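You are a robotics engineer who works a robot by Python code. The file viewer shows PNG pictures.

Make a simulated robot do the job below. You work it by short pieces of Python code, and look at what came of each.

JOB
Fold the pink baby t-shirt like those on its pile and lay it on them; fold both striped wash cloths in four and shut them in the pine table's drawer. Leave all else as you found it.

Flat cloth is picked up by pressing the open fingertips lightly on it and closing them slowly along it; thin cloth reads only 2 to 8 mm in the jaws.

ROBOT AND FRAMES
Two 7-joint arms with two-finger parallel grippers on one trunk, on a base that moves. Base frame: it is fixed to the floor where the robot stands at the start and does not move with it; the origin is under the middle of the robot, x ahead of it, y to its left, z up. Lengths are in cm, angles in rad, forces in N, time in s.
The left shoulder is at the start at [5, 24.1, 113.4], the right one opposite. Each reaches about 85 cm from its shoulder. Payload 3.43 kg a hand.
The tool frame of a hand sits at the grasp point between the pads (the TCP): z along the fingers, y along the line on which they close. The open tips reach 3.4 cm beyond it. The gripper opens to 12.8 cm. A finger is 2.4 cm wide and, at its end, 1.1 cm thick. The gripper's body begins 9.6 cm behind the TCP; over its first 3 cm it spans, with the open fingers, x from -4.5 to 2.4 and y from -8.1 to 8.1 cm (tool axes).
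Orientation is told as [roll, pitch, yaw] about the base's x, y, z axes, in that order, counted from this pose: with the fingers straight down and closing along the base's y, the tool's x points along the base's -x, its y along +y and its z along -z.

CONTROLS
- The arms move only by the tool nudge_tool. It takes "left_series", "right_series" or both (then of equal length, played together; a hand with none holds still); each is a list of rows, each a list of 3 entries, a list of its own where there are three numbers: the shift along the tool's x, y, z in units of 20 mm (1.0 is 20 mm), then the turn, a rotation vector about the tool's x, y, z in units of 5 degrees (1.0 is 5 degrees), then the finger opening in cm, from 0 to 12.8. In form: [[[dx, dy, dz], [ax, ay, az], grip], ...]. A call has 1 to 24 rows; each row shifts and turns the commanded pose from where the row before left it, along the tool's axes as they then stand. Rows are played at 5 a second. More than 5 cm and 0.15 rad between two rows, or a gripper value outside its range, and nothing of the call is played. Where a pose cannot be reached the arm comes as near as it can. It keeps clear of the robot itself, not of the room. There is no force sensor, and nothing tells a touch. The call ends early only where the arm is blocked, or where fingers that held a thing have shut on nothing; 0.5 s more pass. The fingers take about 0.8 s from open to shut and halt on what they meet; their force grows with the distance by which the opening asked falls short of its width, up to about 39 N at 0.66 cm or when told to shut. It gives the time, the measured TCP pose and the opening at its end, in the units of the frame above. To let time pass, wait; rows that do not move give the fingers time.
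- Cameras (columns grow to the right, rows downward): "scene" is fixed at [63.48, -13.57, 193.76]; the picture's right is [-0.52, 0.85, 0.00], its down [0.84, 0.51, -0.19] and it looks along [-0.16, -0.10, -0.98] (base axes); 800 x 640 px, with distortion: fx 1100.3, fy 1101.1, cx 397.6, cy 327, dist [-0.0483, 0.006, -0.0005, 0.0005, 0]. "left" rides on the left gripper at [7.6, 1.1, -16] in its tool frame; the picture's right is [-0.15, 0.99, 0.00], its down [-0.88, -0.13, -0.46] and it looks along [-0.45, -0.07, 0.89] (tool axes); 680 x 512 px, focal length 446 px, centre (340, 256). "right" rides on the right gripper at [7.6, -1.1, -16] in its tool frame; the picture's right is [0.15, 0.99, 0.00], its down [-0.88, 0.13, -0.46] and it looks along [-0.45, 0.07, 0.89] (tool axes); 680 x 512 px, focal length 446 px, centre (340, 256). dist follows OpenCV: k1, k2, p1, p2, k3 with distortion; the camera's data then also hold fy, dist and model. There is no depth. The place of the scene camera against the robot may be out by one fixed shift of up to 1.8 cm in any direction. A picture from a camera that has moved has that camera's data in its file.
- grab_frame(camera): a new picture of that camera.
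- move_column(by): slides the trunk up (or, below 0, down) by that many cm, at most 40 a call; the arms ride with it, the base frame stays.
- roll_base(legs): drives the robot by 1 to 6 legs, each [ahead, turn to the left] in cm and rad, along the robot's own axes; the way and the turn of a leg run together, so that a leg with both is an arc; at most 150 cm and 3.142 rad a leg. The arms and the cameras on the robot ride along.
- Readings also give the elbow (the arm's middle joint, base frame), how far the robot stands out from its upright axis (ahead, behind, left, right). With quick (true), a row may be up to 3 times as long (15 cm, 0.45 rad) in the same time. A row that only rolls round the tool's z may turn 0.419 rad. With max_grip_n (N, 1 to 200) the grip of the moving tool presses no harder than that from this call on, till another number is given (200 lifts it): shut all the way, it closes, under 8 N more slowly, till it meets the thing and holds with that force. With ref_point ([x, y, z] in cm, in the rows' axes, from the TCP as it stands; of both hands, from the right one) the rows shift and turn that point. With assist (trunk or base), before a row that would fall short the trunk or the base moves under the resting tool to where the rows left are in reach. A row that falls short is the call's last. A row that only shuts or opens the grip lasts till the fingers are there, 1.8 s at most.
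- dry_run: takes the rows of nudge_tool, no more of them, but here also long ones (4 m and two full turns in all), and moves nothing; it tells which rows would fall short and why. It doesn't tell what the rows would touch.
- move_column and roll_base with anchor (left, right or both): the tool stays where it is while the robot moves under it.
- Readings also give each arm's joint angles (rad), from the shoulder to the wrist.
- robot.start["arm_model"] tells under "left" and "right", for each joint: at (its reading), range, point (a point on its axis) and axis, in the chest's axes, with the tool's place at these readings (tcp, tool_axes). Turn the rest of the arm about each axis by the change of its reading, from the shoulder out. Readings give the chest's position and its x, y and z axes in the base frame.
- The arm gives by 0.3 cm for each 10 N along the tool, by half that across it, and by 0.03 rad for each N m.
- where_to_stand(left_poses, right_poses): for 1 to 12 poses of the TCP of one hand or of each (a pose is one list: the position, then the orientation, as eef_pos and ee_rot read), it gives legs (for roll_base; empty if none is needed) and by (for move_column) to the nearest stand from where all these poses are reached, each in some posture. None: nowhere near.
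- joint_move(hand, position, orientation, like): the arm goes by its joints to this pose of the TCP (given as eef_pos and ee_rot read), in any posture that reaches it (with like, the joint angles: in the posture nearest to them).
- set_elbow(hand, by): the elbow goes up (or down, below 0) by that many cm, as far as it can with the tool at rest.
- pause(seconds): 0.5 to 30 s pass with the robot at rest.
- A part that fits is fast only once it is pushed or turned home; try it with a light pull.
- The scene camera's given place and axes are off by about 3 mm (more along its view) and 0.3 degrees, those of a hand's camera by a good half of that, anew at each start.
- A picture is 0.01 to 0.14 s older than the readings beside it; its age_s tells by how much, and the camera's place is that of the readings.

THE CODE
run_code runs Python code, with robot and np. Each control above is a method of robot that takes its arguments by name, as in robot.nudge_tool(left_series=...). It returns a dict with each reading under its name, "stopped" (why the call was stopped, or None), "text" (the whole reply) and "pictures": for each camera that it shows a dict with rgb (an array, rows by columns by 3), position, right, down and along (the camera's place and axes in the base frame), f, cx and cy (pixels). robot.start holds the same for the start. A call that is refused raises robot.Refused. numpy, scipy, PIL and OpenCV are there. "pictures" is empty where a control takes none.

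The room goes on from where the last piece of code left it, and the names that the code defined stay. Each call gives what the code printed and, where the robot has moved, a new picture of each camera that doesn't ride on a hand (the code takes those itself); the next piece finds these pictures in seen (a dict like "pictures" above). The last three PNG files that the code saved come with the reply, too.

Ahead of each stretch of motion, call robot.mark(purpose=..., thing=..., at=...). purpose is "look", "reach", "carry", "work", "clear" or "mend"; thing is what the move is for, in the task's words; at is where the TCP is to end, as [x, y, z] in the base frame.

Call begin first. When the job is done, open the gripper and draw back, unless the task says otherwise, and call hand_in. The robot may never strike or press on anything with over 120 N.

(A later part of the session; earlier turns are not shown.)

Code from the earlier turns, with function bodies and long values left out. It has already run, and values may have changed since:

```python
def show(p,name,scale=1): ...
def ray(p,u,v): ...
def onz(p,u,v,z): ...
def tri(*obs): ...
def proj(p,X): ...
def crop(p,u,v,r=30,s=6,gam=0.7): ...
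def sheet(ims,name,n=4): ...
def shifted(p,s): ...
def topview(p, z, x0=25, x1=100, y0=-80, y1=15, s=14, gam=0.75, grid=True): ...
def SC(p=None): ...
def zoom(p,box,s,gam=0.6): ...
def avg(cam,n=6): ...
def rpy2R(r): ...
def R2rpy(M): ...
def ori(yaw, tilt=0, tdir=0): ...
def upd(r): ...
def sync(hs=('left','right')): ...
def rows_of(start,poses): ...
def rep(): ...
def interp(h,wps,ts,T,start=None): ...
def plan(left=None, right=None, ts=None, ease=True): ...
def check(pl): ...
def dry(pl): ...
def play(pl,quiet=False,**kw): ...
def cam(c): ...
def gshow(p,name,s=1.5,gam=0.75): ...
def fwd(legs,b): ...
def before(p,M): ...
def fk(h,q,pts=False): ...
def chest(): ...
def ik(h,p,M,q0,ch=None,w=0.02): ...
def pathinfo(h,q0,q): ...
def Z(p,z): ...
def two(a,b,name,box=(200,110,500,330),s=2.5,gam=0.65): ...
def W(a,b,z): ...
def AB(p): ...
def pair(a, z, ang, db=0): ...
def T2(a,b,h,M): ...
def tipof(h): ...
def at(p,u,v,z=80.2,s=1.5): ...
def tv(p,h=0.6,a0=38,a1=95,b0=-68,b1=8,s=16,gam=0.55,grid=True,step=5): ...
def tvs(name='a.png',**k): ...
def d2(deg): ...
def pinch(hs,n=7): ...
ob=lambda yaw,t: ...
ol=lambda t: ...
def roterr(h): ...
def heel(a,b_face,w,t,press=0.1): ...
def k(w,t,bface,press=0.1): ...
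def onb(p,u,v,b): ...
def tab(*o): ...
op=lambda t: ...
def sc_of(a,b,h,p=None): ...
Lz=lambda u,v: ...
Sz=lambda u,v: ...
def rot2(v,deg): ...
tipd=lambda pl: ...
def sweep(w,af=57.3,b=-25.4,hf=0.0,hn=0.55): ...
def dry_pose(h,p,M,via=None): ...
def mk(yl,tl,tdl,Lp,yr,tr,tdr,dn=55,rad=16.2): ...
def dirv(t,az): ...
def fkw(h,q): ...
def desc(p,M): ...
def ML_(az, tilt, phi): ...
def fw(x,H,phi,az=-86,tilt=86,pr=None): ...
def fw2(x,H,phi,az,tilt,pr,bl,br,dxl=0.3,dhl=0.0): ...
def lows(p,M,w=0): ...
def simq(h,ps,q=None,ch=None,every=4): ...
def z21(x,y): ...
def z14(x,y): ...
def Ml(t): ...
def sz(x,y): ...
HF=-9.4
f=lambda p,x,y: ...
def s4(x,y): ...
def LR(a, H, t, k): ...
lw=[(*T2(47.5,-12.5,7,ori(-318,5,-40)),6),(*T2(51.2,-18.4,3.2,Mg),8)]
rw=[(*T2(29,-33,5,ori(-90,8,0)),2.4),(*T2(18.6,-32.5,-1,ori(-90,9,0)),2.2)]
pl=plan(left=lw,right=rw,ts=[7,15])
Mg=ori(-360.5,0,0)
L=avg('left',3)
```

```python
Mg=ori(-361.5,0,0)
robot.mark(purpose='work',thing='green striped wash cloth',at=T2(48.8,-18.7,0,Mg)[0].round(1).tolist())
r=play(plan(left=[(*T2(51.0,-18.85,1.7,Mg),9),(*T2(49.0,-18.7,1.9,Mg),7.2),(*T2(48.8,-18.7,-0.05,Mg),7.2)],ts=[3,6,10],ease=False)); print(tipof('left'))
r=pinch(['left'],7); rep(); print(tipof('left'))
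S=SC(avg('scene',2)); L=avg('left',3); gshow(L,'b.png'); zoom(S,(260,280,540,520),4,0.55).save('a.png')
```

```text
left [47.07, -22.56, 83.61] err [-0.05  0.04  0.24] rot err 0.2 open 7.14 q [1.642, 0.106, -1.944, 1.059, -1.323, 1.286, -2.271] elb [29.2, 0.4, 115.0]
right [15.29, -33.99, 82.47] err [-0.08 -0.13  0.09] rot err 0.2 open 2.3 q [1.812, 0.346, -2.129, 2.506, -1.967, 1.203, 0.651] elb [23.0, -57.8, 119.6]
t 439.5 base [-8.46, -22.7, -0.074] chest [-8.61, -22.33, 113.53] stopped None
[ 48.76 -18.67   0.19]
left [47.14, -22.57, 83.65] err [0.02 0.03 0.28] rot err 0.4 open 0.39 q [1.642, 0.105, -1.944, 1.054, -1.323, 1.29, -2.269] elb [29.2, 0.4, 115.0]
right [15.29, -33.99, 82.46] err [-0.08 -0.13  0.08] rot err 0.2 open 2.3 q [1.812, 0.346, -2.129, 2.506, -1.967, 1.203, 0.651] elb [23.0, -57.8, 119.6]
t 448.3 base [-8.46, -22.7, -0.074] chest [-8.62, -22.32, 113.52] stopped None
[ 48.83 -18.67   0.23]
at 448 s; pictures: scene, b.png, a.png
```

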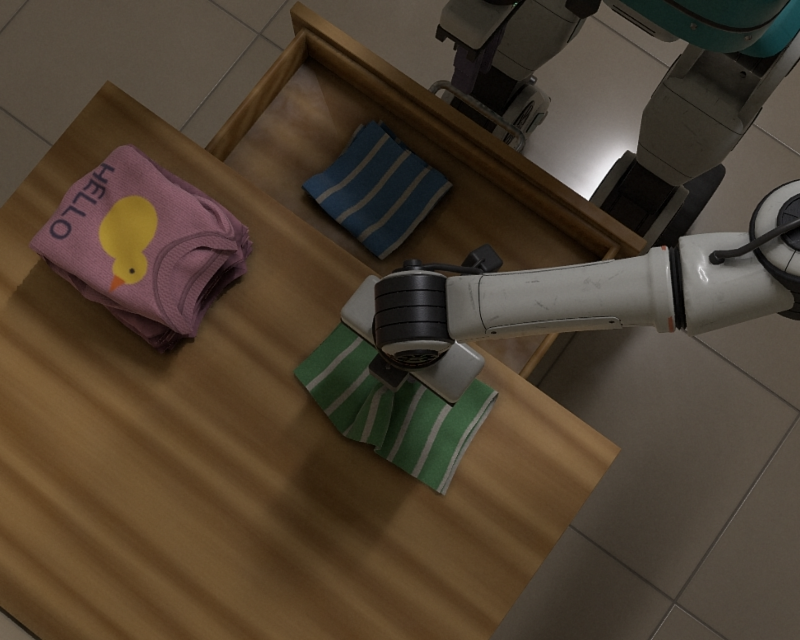

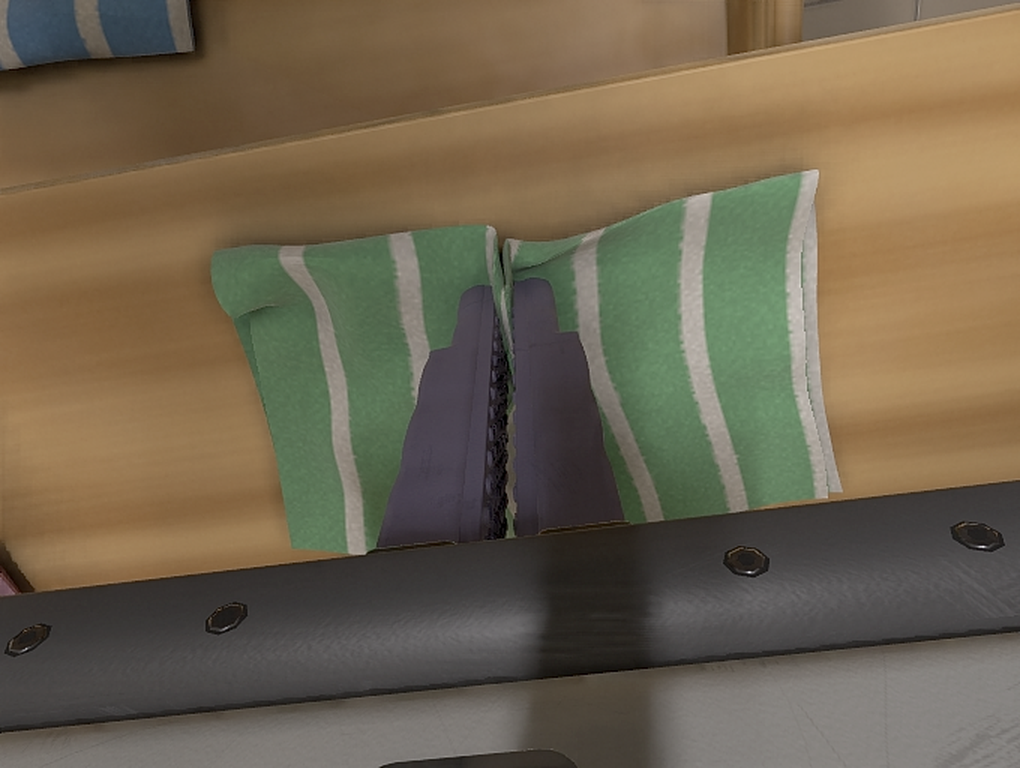

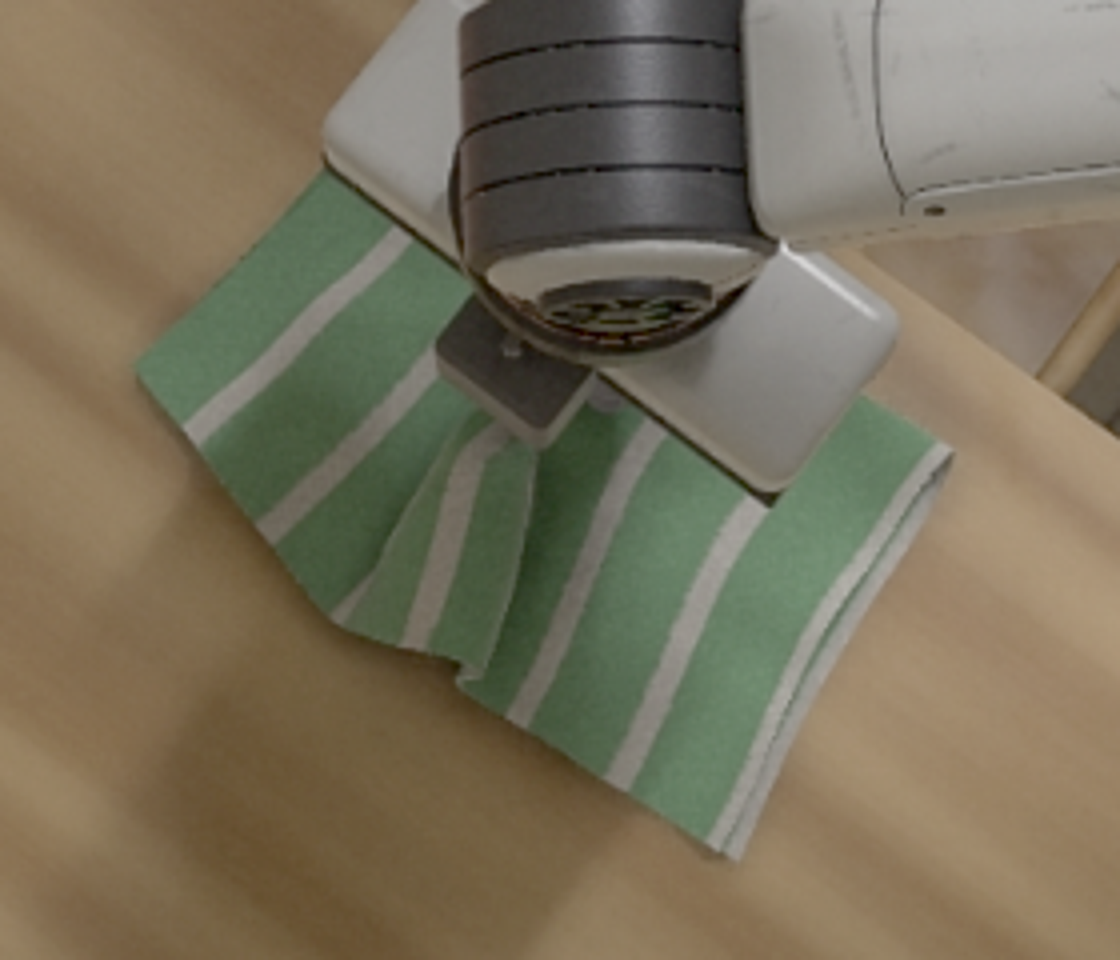

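```python
robot.mark(purpose='carry',thing='green striped wash cloth',at=T2(31,-18.2,HF+1.6,Ml(40))[0].round(1).tolist())
pl=plan(left=[(*T2(48.8,-18.7,8,Mg),0),(*T2(46,-19.2,14,ori(-361,4,-90)),0)],ts=[8,13]); dry(pl)
r=play(pl)
S=SC(avg('scene',3)); L=avg('left',3); gshow(L,'b.png'); zoom(S,(300,260,500,440),5,0.55).save('a.png')
```

```text
left 13 max step 1.4 cm 0.016 rad
every row is in reach
left [44.23, -22.54, 97.52] err [-0.08  0.1   0.11] rot err 0.3 open 0.39 q [1.883, 0.225, -1.822, 1.253, -1.189, 1.445, -2.196] elb [27.8, 4.2, 122.5]
right [15.31, -33.99, 82.45] err [-0.06 -0.13  0.07] rot err 0.2 open 2.3 q [1.81, 0.346, -2.129, 2.506, -1.967, 1.203, 0.651] elb [23.0, -57.8, 119.6]
t 451.3 base [-8.46, -22.7, -0.074] chest [-8.59, -22.33, 113.53] stopped None
at 451 s; pictures: scene, b.png, a.png
```

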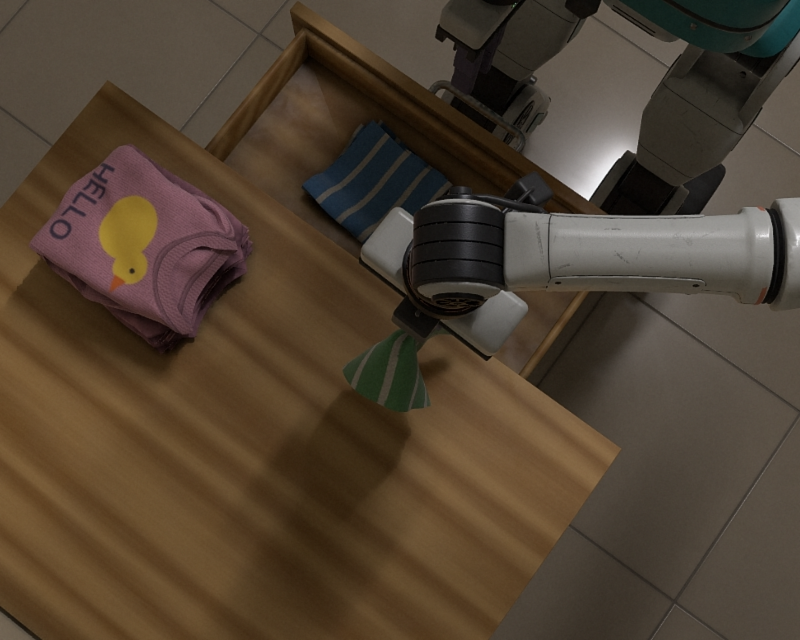

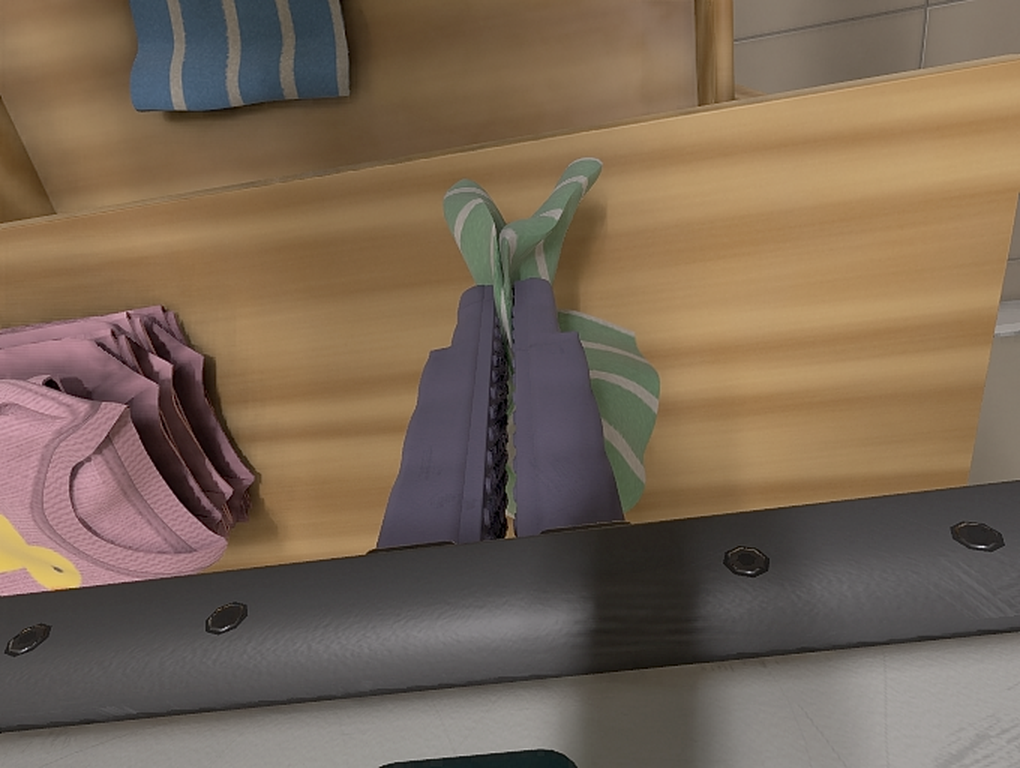

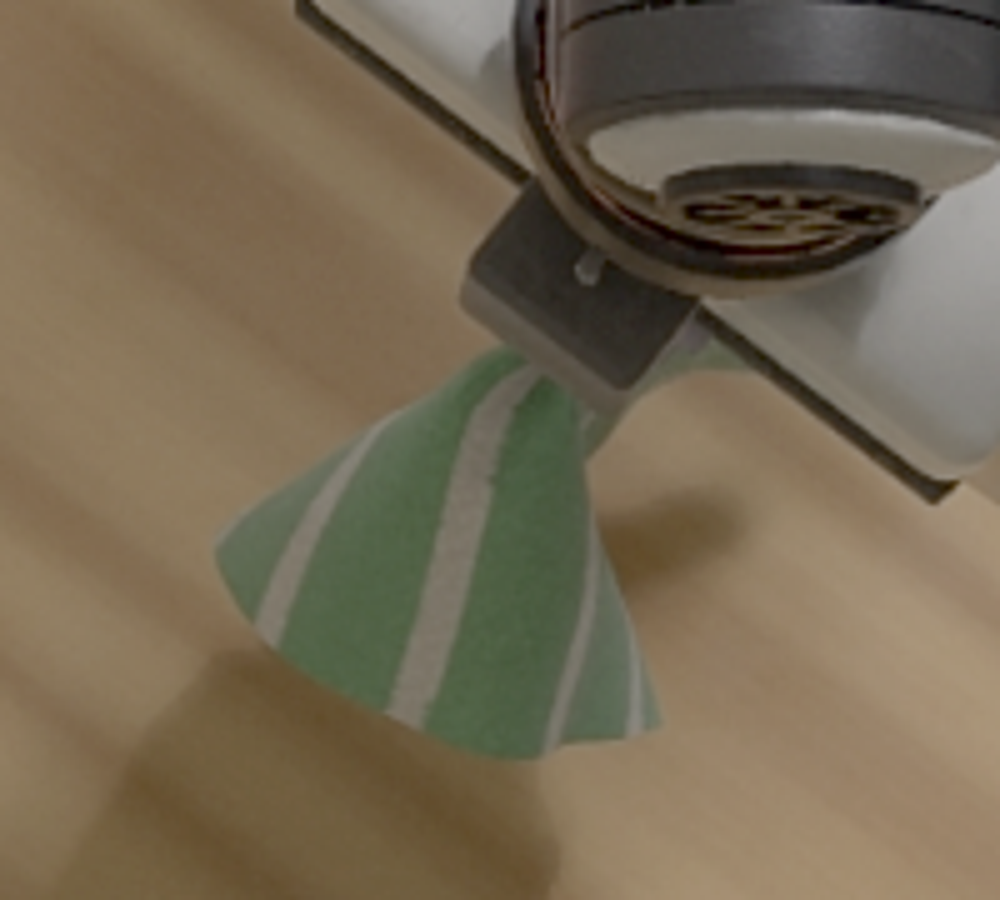

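```python
def Mr2(t): return ori(-361,t,90)
A0=30.0
lw1=[(*T2(37,-12,13,Mr2(8)),0),(*T2(31,-4,9,Mr2(18)),0),(*T2(A0,-3,HF+11.5,Mr2(24)),0)]
rw1=[(*T2(20.5,-41,0,ori(-90,3,180)),2.2),(*T2(22,-54,0.5,ori(-90,2,180)),2.2),(None,None,None)]
pl=plan(left=lw1,right=rw1,ts=[7,14,20]); dry(pl); q=simq('left',pl['left'],every=7); simq('right',pl['right'],every=7)
wp=[(-8.5,8.8,28),(-13.5,6.9,32),(-17.8,4.2,35),(-21,1.7,37)]
lw2=[(*T2(A0,b,HF+H,Mr2(t)),0) for b,H,t in wp]
simq('left',lw2,q=q,every=1)
pl2=plan(left=lw1+lw2,ts=[7,14,20,25,30,35,40]); dry(pl2)
```

```text
left 20 max step 2.1 cm 0.033 rad
right 20 max step 3.0 cm 0.033 rad
every row is in reach
    left 6 [ 2.    0.38 -1.9   1.69 -1.24  1.49 -1.95] 0.0
    left 13 [ 2.02  0.5  -2.05  2.04 -1.37  1.5  -1.76] 0.0
    left 19 [ 1.9   0.4  -2.16  2.02 -1.5   1.46 -1.65] 0.0
    right 6 [ 1.96  0.74 -2.27  2.43 -1.67  1.08  0.05] 0.0
    right 13 [ 2.18  1.35 -2.48  2.39 -1.69  1.29 -0.58] 0.0
    right 19 [ 2.18  1.35 -2.48  2.39 -1.69  1.29 -0.58] 0.0
    left 0 [ 1.79  0.15 -2.14  1.83 -1.47  1.49 -1.57] 0.0
    left 1 [ 1.7  -0.07 -2.13  1.62 -1.43  1.56 -1.56] 0.0
    left 2 [ 1.59 -0.25 -2.16  1.37 -1.42  1.61 -1.59] 0.0
    left 3 [ 1.46 -0.38 -2.17  1.13 -1.46  1.67 -1.65] 0.0
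left 40 max step 1.9 cm 0.029 rad
every row is in reach
at 453 s; pictures: scene
```

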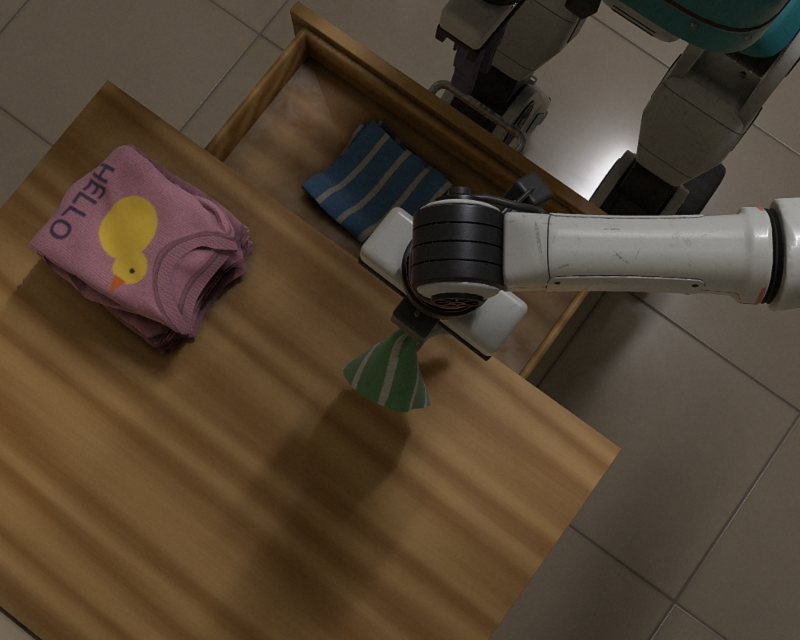

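```python
robot.mark(purpose='carry',thing='green striped wash cloth',at=lw2[-1][0].round(1).tolist())
r=play(pl)
S=SC(avg('scene',2)); L=avg('left',2); gshow(L,'b.png',gam=0.6); zoom(S,(480,200,740,420),4,0.55).save('a.png')
```

```text
left [29.52, -6.73, 85.26] err [-0.02  0.08  0.03] rot err 0.4 open 0.39 q [1.899, 0.401, -2.157, 2.026, -1.51, 1.454, -1.644] elb [26.9, 9.8, 121.9]
right [17.61, -55.71, 83.95] err [-0.05 -0.09  0.03] rot err 0.2 open 2.3 q [1.861, 1.412, -2.129, 2.384, -1.707, 1.374, -0.592] elb [-1.1, -77.5, 114.4]
t 457.1 base [-8.46, -22.7, -0.074] chest [-8.59, -22.32, 113.5] stopped None
at 457 s; pictures: scene, b.png, a.png
```

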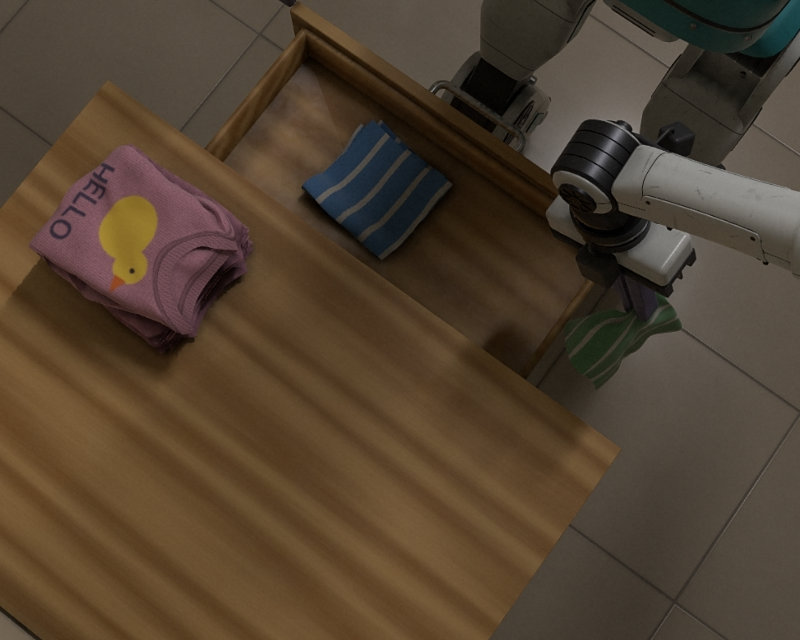

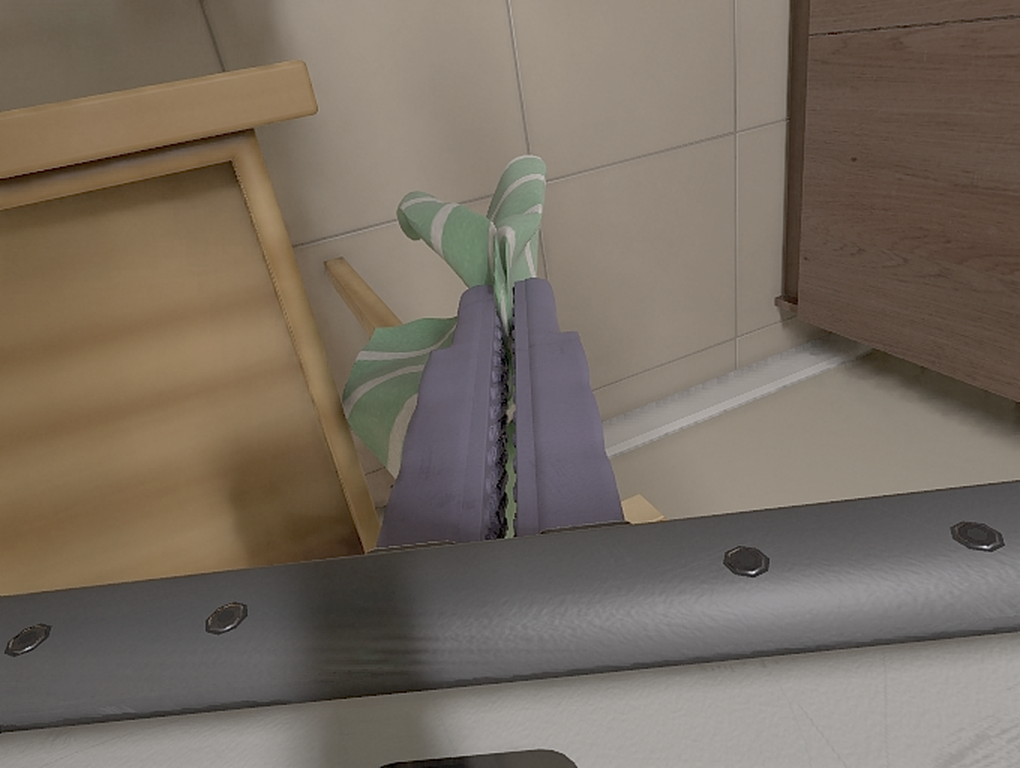

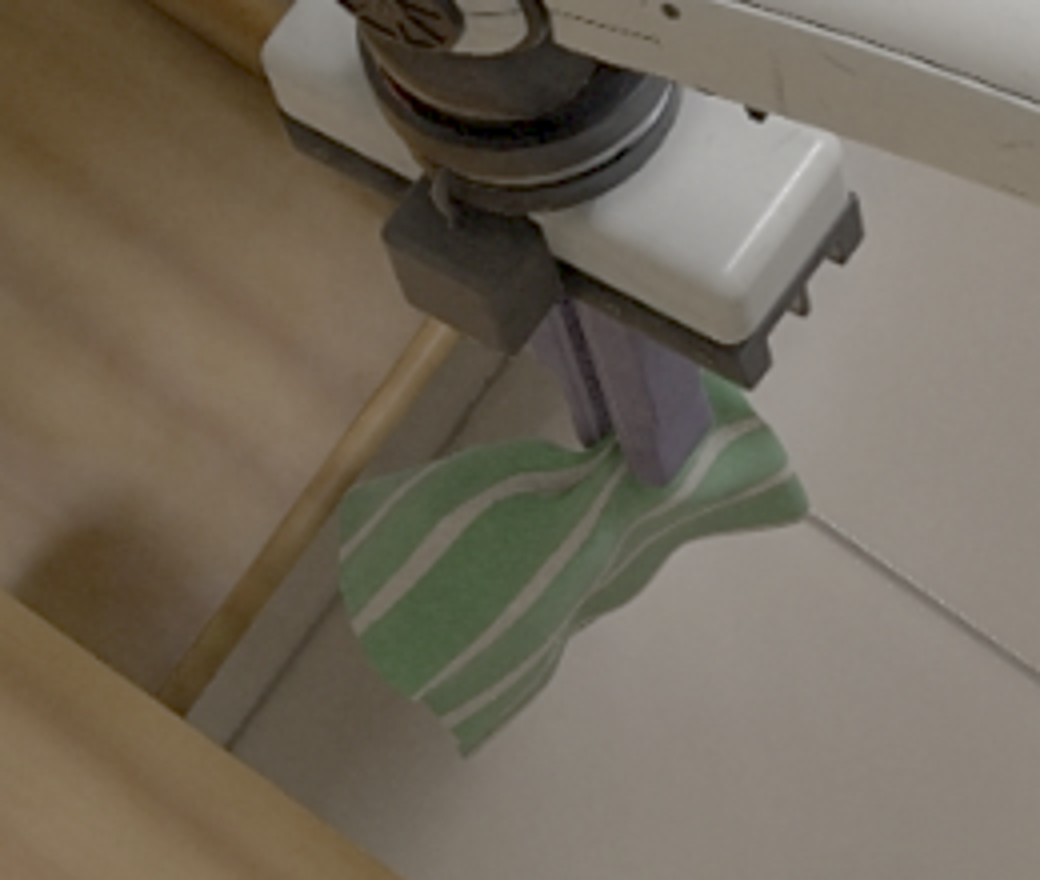

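```python
wp=[(-7.5,8.7,28),(-13.0,6.9,32),(-17.6,4.2,35),(-21,1.7,37)]
pl=plan(left=[(*T2(A0,b,HF+H,Mr2(t)),0) for b,H,t in wp],ts=[6,12,18,24]); dry(pl)
r=play(pl)
S=SC(avg('scene',3)); L=avg('left',3); gshow(L,'b.png',gam=0.6); zoom(S,(380,160,620,380),5,0.55).save('a.png')
```

```text
left 24 max step 1.2 cm 0.014 rad
every row is in reach
left [28.0, -25.37, 75.06] err [-0.03  0.04  0.02] rot err 0.3 open 0.39 q [1.309, -0.297, -1.955, 1.145, -1.728, 1.834, -1.656] elb [25.2, -11.6, 105.2]
right [17.61, -55.72, 83.97] err [-0.05 -0.1   0.05] rot err 0.2 open 2.3 q [1.862, 1.412, -2.128, 2.386, -1.705, 1.377, -0.593] elb [-1.1, -77.5, 114.3]
t 463.7 base [-8.46, -22.7, -0.074] chest [-8.59, -22.33, 113.43] stopped None
at 464 s; pictures: scene, b.png, a.png
```

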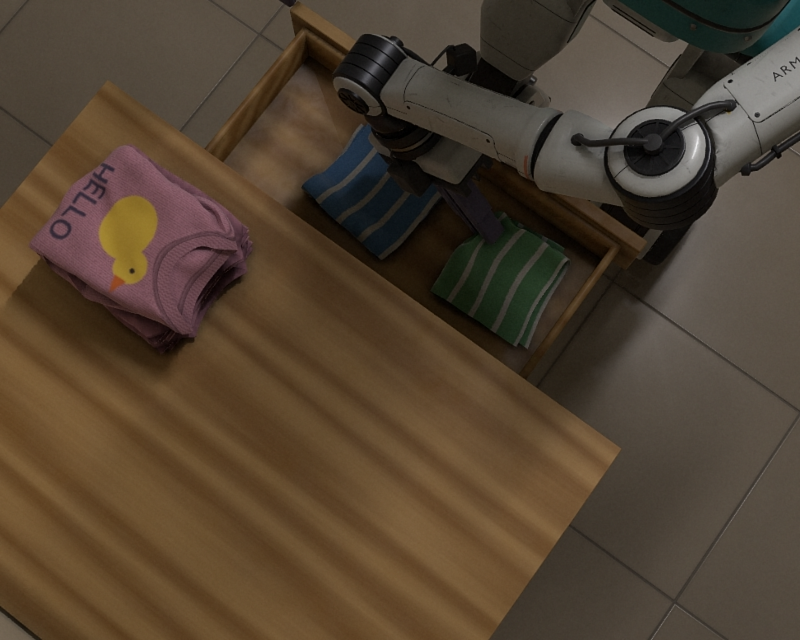

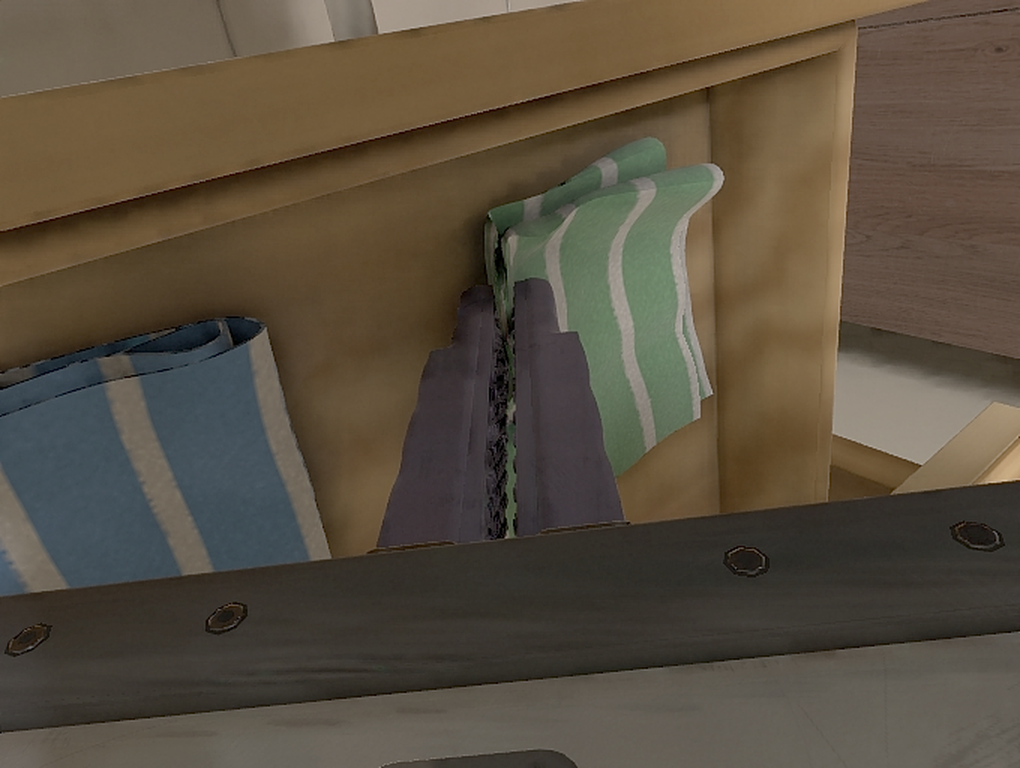

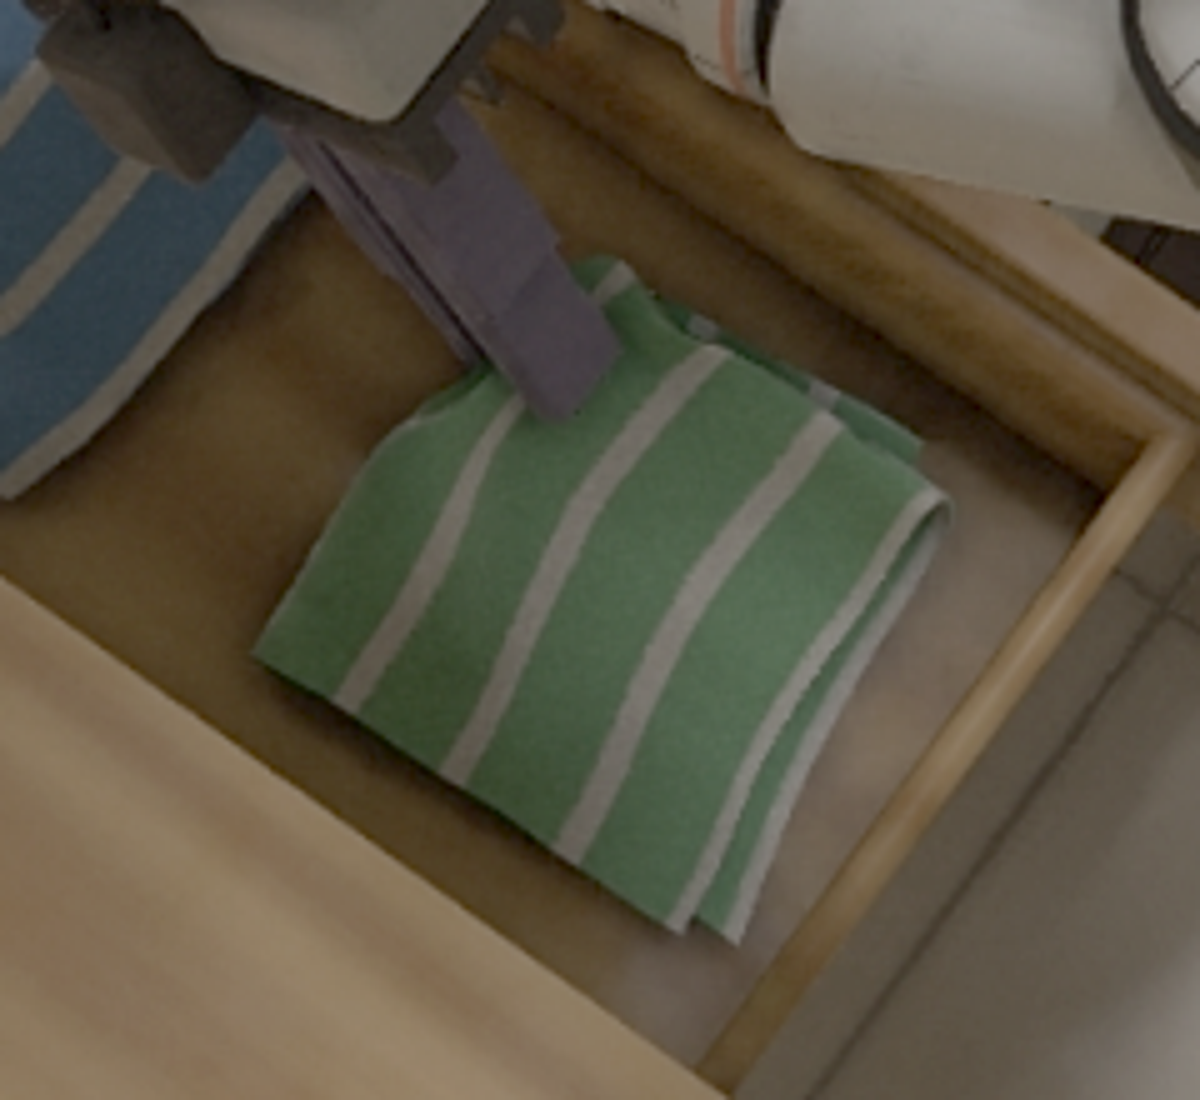

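```python
pl=plan(left=[(*T2(A0,-21.4,HF+1.8,Mr2(33)),1.3),(*T2(A0,-23.1,HF+1.8,Mr2(10)),4.3),(*T2(A0,-24.0,HF+1.7,Mr2(6)),4.3)],ts=[2,9,12],ease=False); pl['left'][0][2]=1.2; dry(pl)
robot.mark(purpose='clear',thing='green striped wash cloth',at=pl['left'][-1][0].round(1).tolist())
r=play(pl)
S=SC(avg('scene',4)); L=avg('left',4); gshow(L,'b.png',gam=0.6); zoom(S,(380,160,620,380),5,0.55).save('a.png')
```

```text
left 12 max step 0.3 cm 0.057 rad
every row is in reach
left [27.88, -26.66, 75.71] err [-0.04  0.05  0.01] rot err 0.3 open 4.25 q [1.344, 0.101, -1.784, 1.637, -1.819, 1.457, -1.578] elb [28.4, 0.2, 106.1]
right [17.61, -55.71, 83.98] err [-0.05 -0.09  0.06] rot err 0.2 open 2.3 q [1.862, 1.414, -2.128, 2.386, -1.705, 1.377, -0.593] elb [-1.1, -77.5, 114.3]
t 466.6 base [-8.46, -22.7, -0.074] chest [-8.59, -22.32, 113.43] stopped None
at 467 s; pictures: scene, b.png, a.png
```

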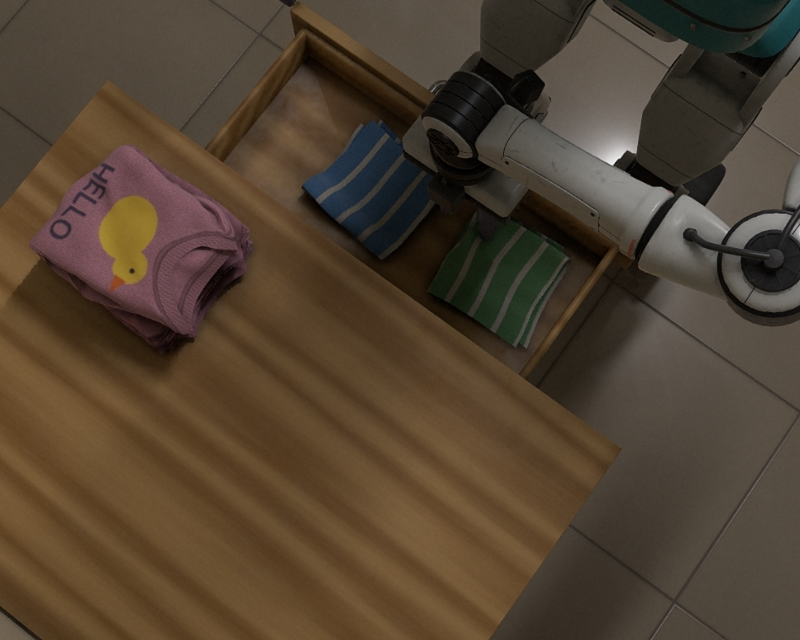

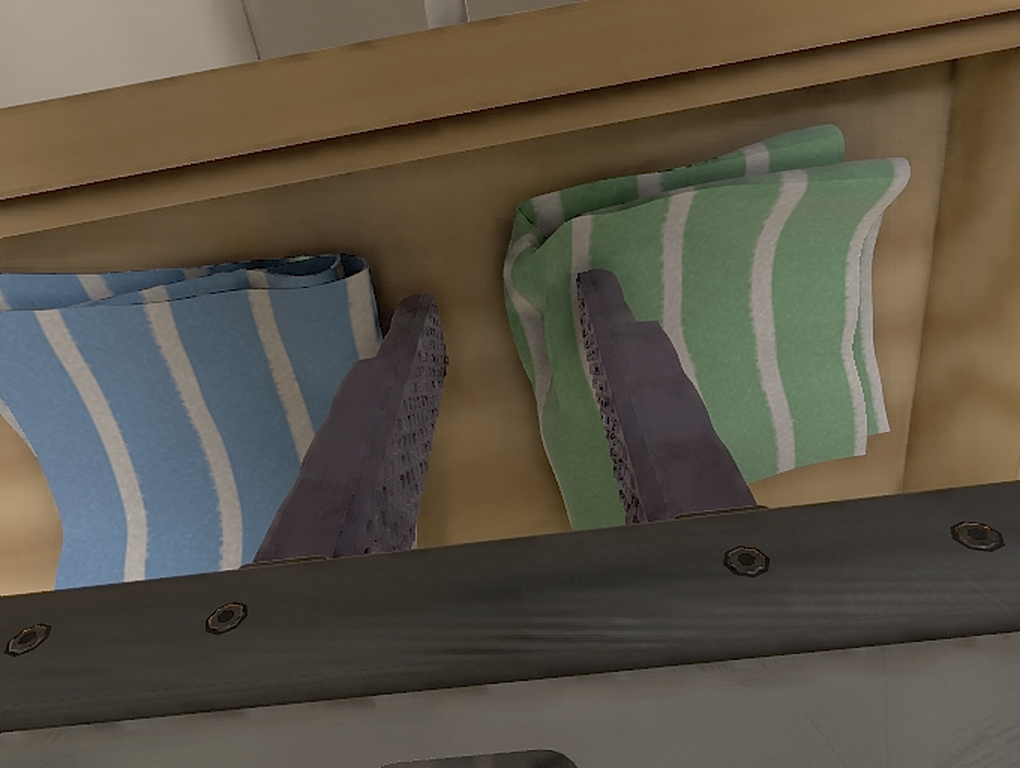

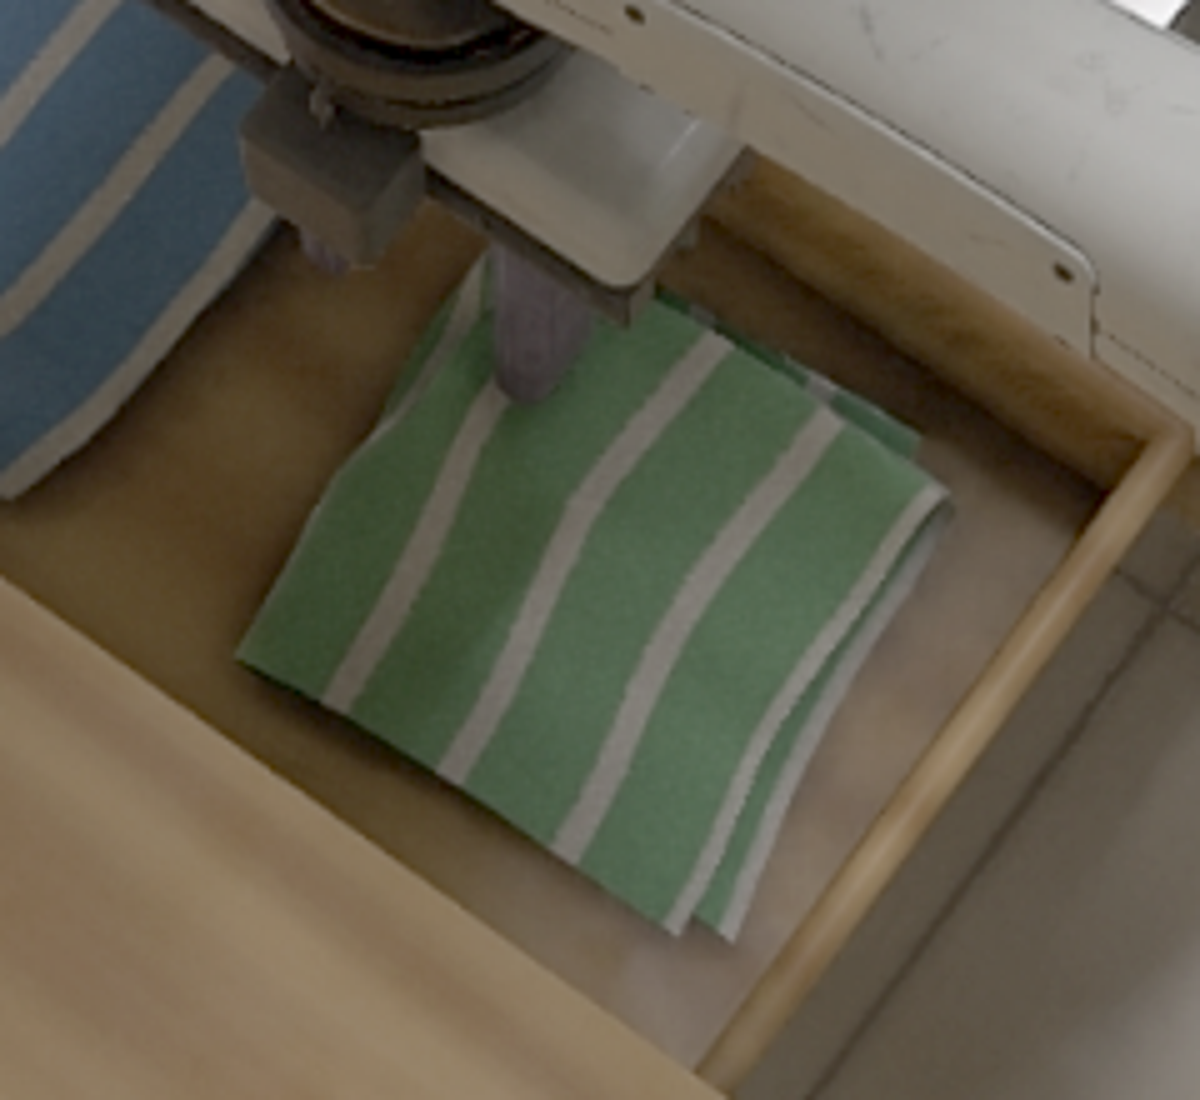

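```python
print(tipof('left'), tipof('right'))
```

```text
[ 29.97 -23.96  -7.69] [ 21.95 -54.1    0.56]
at 467 s; pictures: none, as the robot has not moved
```

```python
p=SC(avg('scene',4));gshow(p,'a.png');pl_=avg('left',4);gshow(pl_,'b.png');pr_=avg('right',4);gshow(pr_,'c.png');rep()
```

```text
left [27.88, -26.66, 75.71] err [-0.04  0.05  0.01] rot err 0.3 open 4.25 q [1.344, 0.101, -1.784, 1.637, -1.819, 1.457, -1.578] elb [28.4, 0.2, 106.1]
right [17.61, -55.71, 83.98] err [-0.05 -0.09  0.06] rot err 0.2 open 2.3 q [1.862, 1.414, -2.128, 2.386, -1.705, 1.377, -0.593] elb [-1.1, -77.5, 114.3]
t 466.6 base [-8.46, -22.7, -0.074] chest [-8.59, -22.32, 113.43] stopped None
at 467 s; pictures: a.png, b.png, c.png
```

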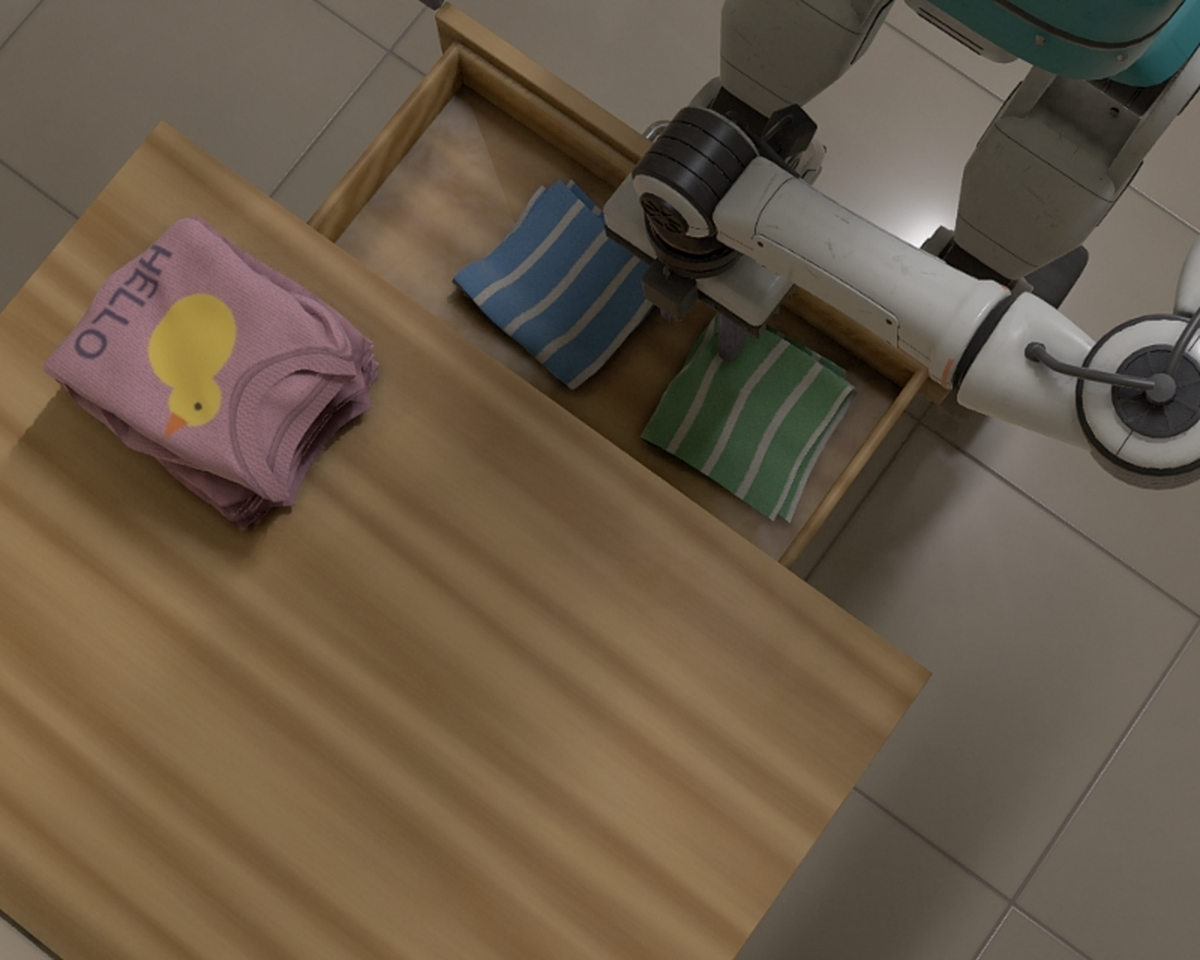

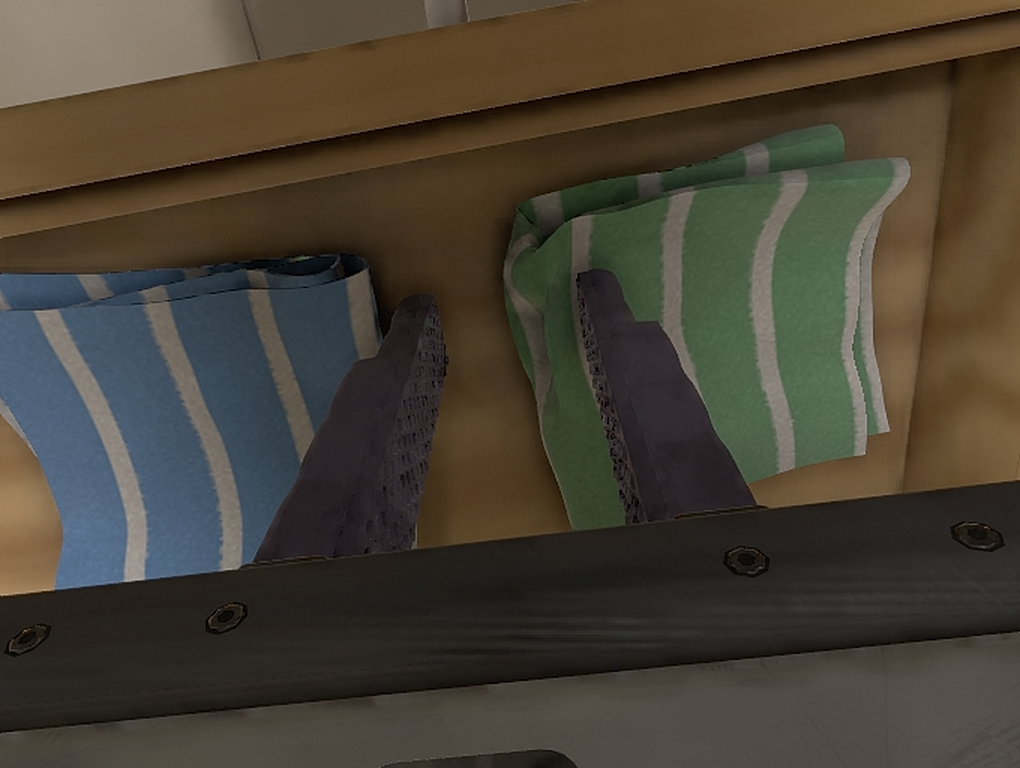

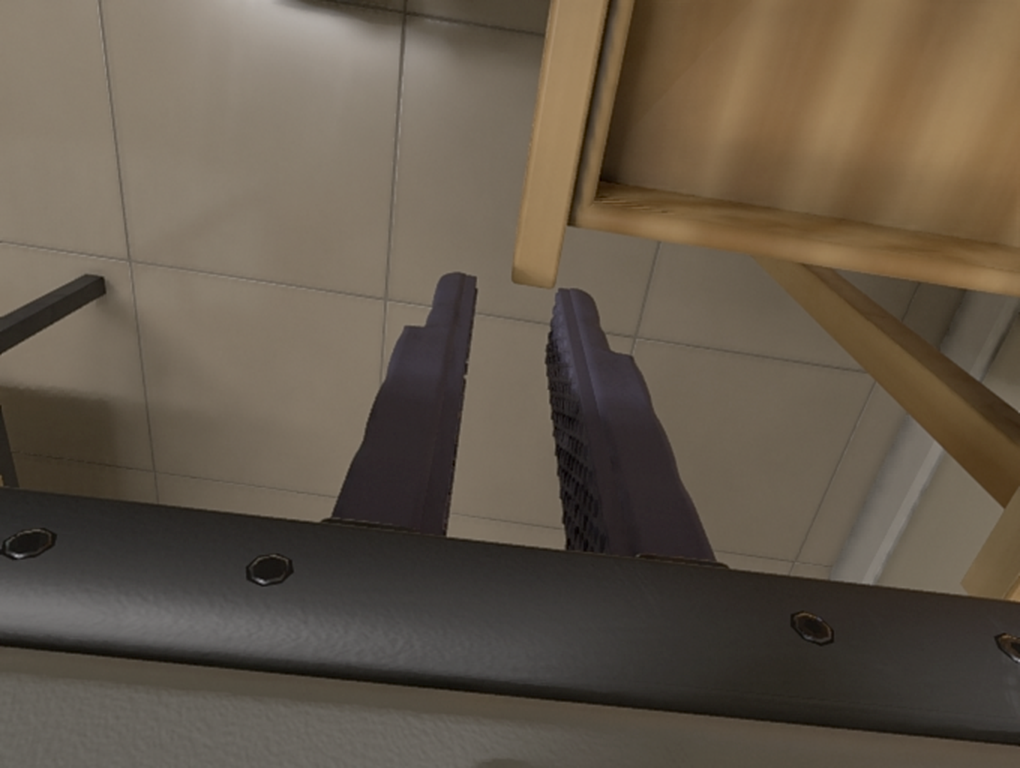

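```python
wl=[(*T2(30,-24.4,-2.5,Mr2(6)),4.3),(*T2(30.5,-20,4,Mr2(2)),4.6),(*T2(33,-5,9,Ml(10)),5.0)]
pl=plan(left=wl,ts=[3,6,12]);dry(pl);simq('left',pl['left'])
```

```text
left 12 max step 3.4 cm 0.042 rad
every row is in reach
    left 3 [ 1.45  0.13 -1.68  1.71 -1.71  1.55 -1.56] 0.0
    left 7 [ 1.54  0.54 -1.53  2.   -1.58  1.56 -1.71] 0.0
    left 11 [ 1.52  0.95 -1.44  2.05 -1.47  1.51 -2.06] 0.0
at 467 s; pictures: scene
```

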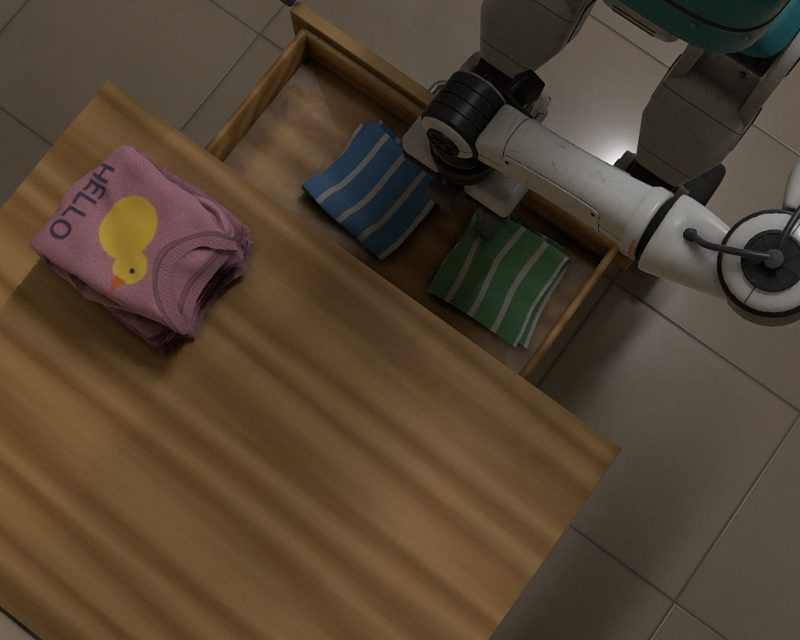

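```python
robot.mark(purpose='clear',thing='green striped wash cloth',at=wl[-1][0].round(1).tolist())
play(pl)
p=SC(avg('scene',4));gshow(p,'a.png');pl2=avg('left',6);gshow(pl2,'b.png')
tv(p,h=-8.0,a0=20,a1=46,b0=-46,b1=-6,s=28,gam=.5).save('c.png')
```

```text
left [32.43, -6.93, 92.35] err [-0.1   0.15 -0.02] rot err 0.6 open 4.88 q [1.51, 0.962, -1.424, 2.063, -1.477, 1.508, -2.068] elb [19.3, 24.1, 112.5]
right [17.61, -55.72, 83.98] err [-0.05 -0.1   0.06] rot err 0.2 open 2.3 q [1.862, 1.414, -2.128, 2.386, -1.705, 1.377, -0.593] elb [-1.2, -77.51, 114.3]
t 469.5 base [-8.46, -22.7, -0.074] chest [-8.59, -22.33, 113.43] stopped None
at 469 s; pictures: scene, a.png, b.png, c.png
```

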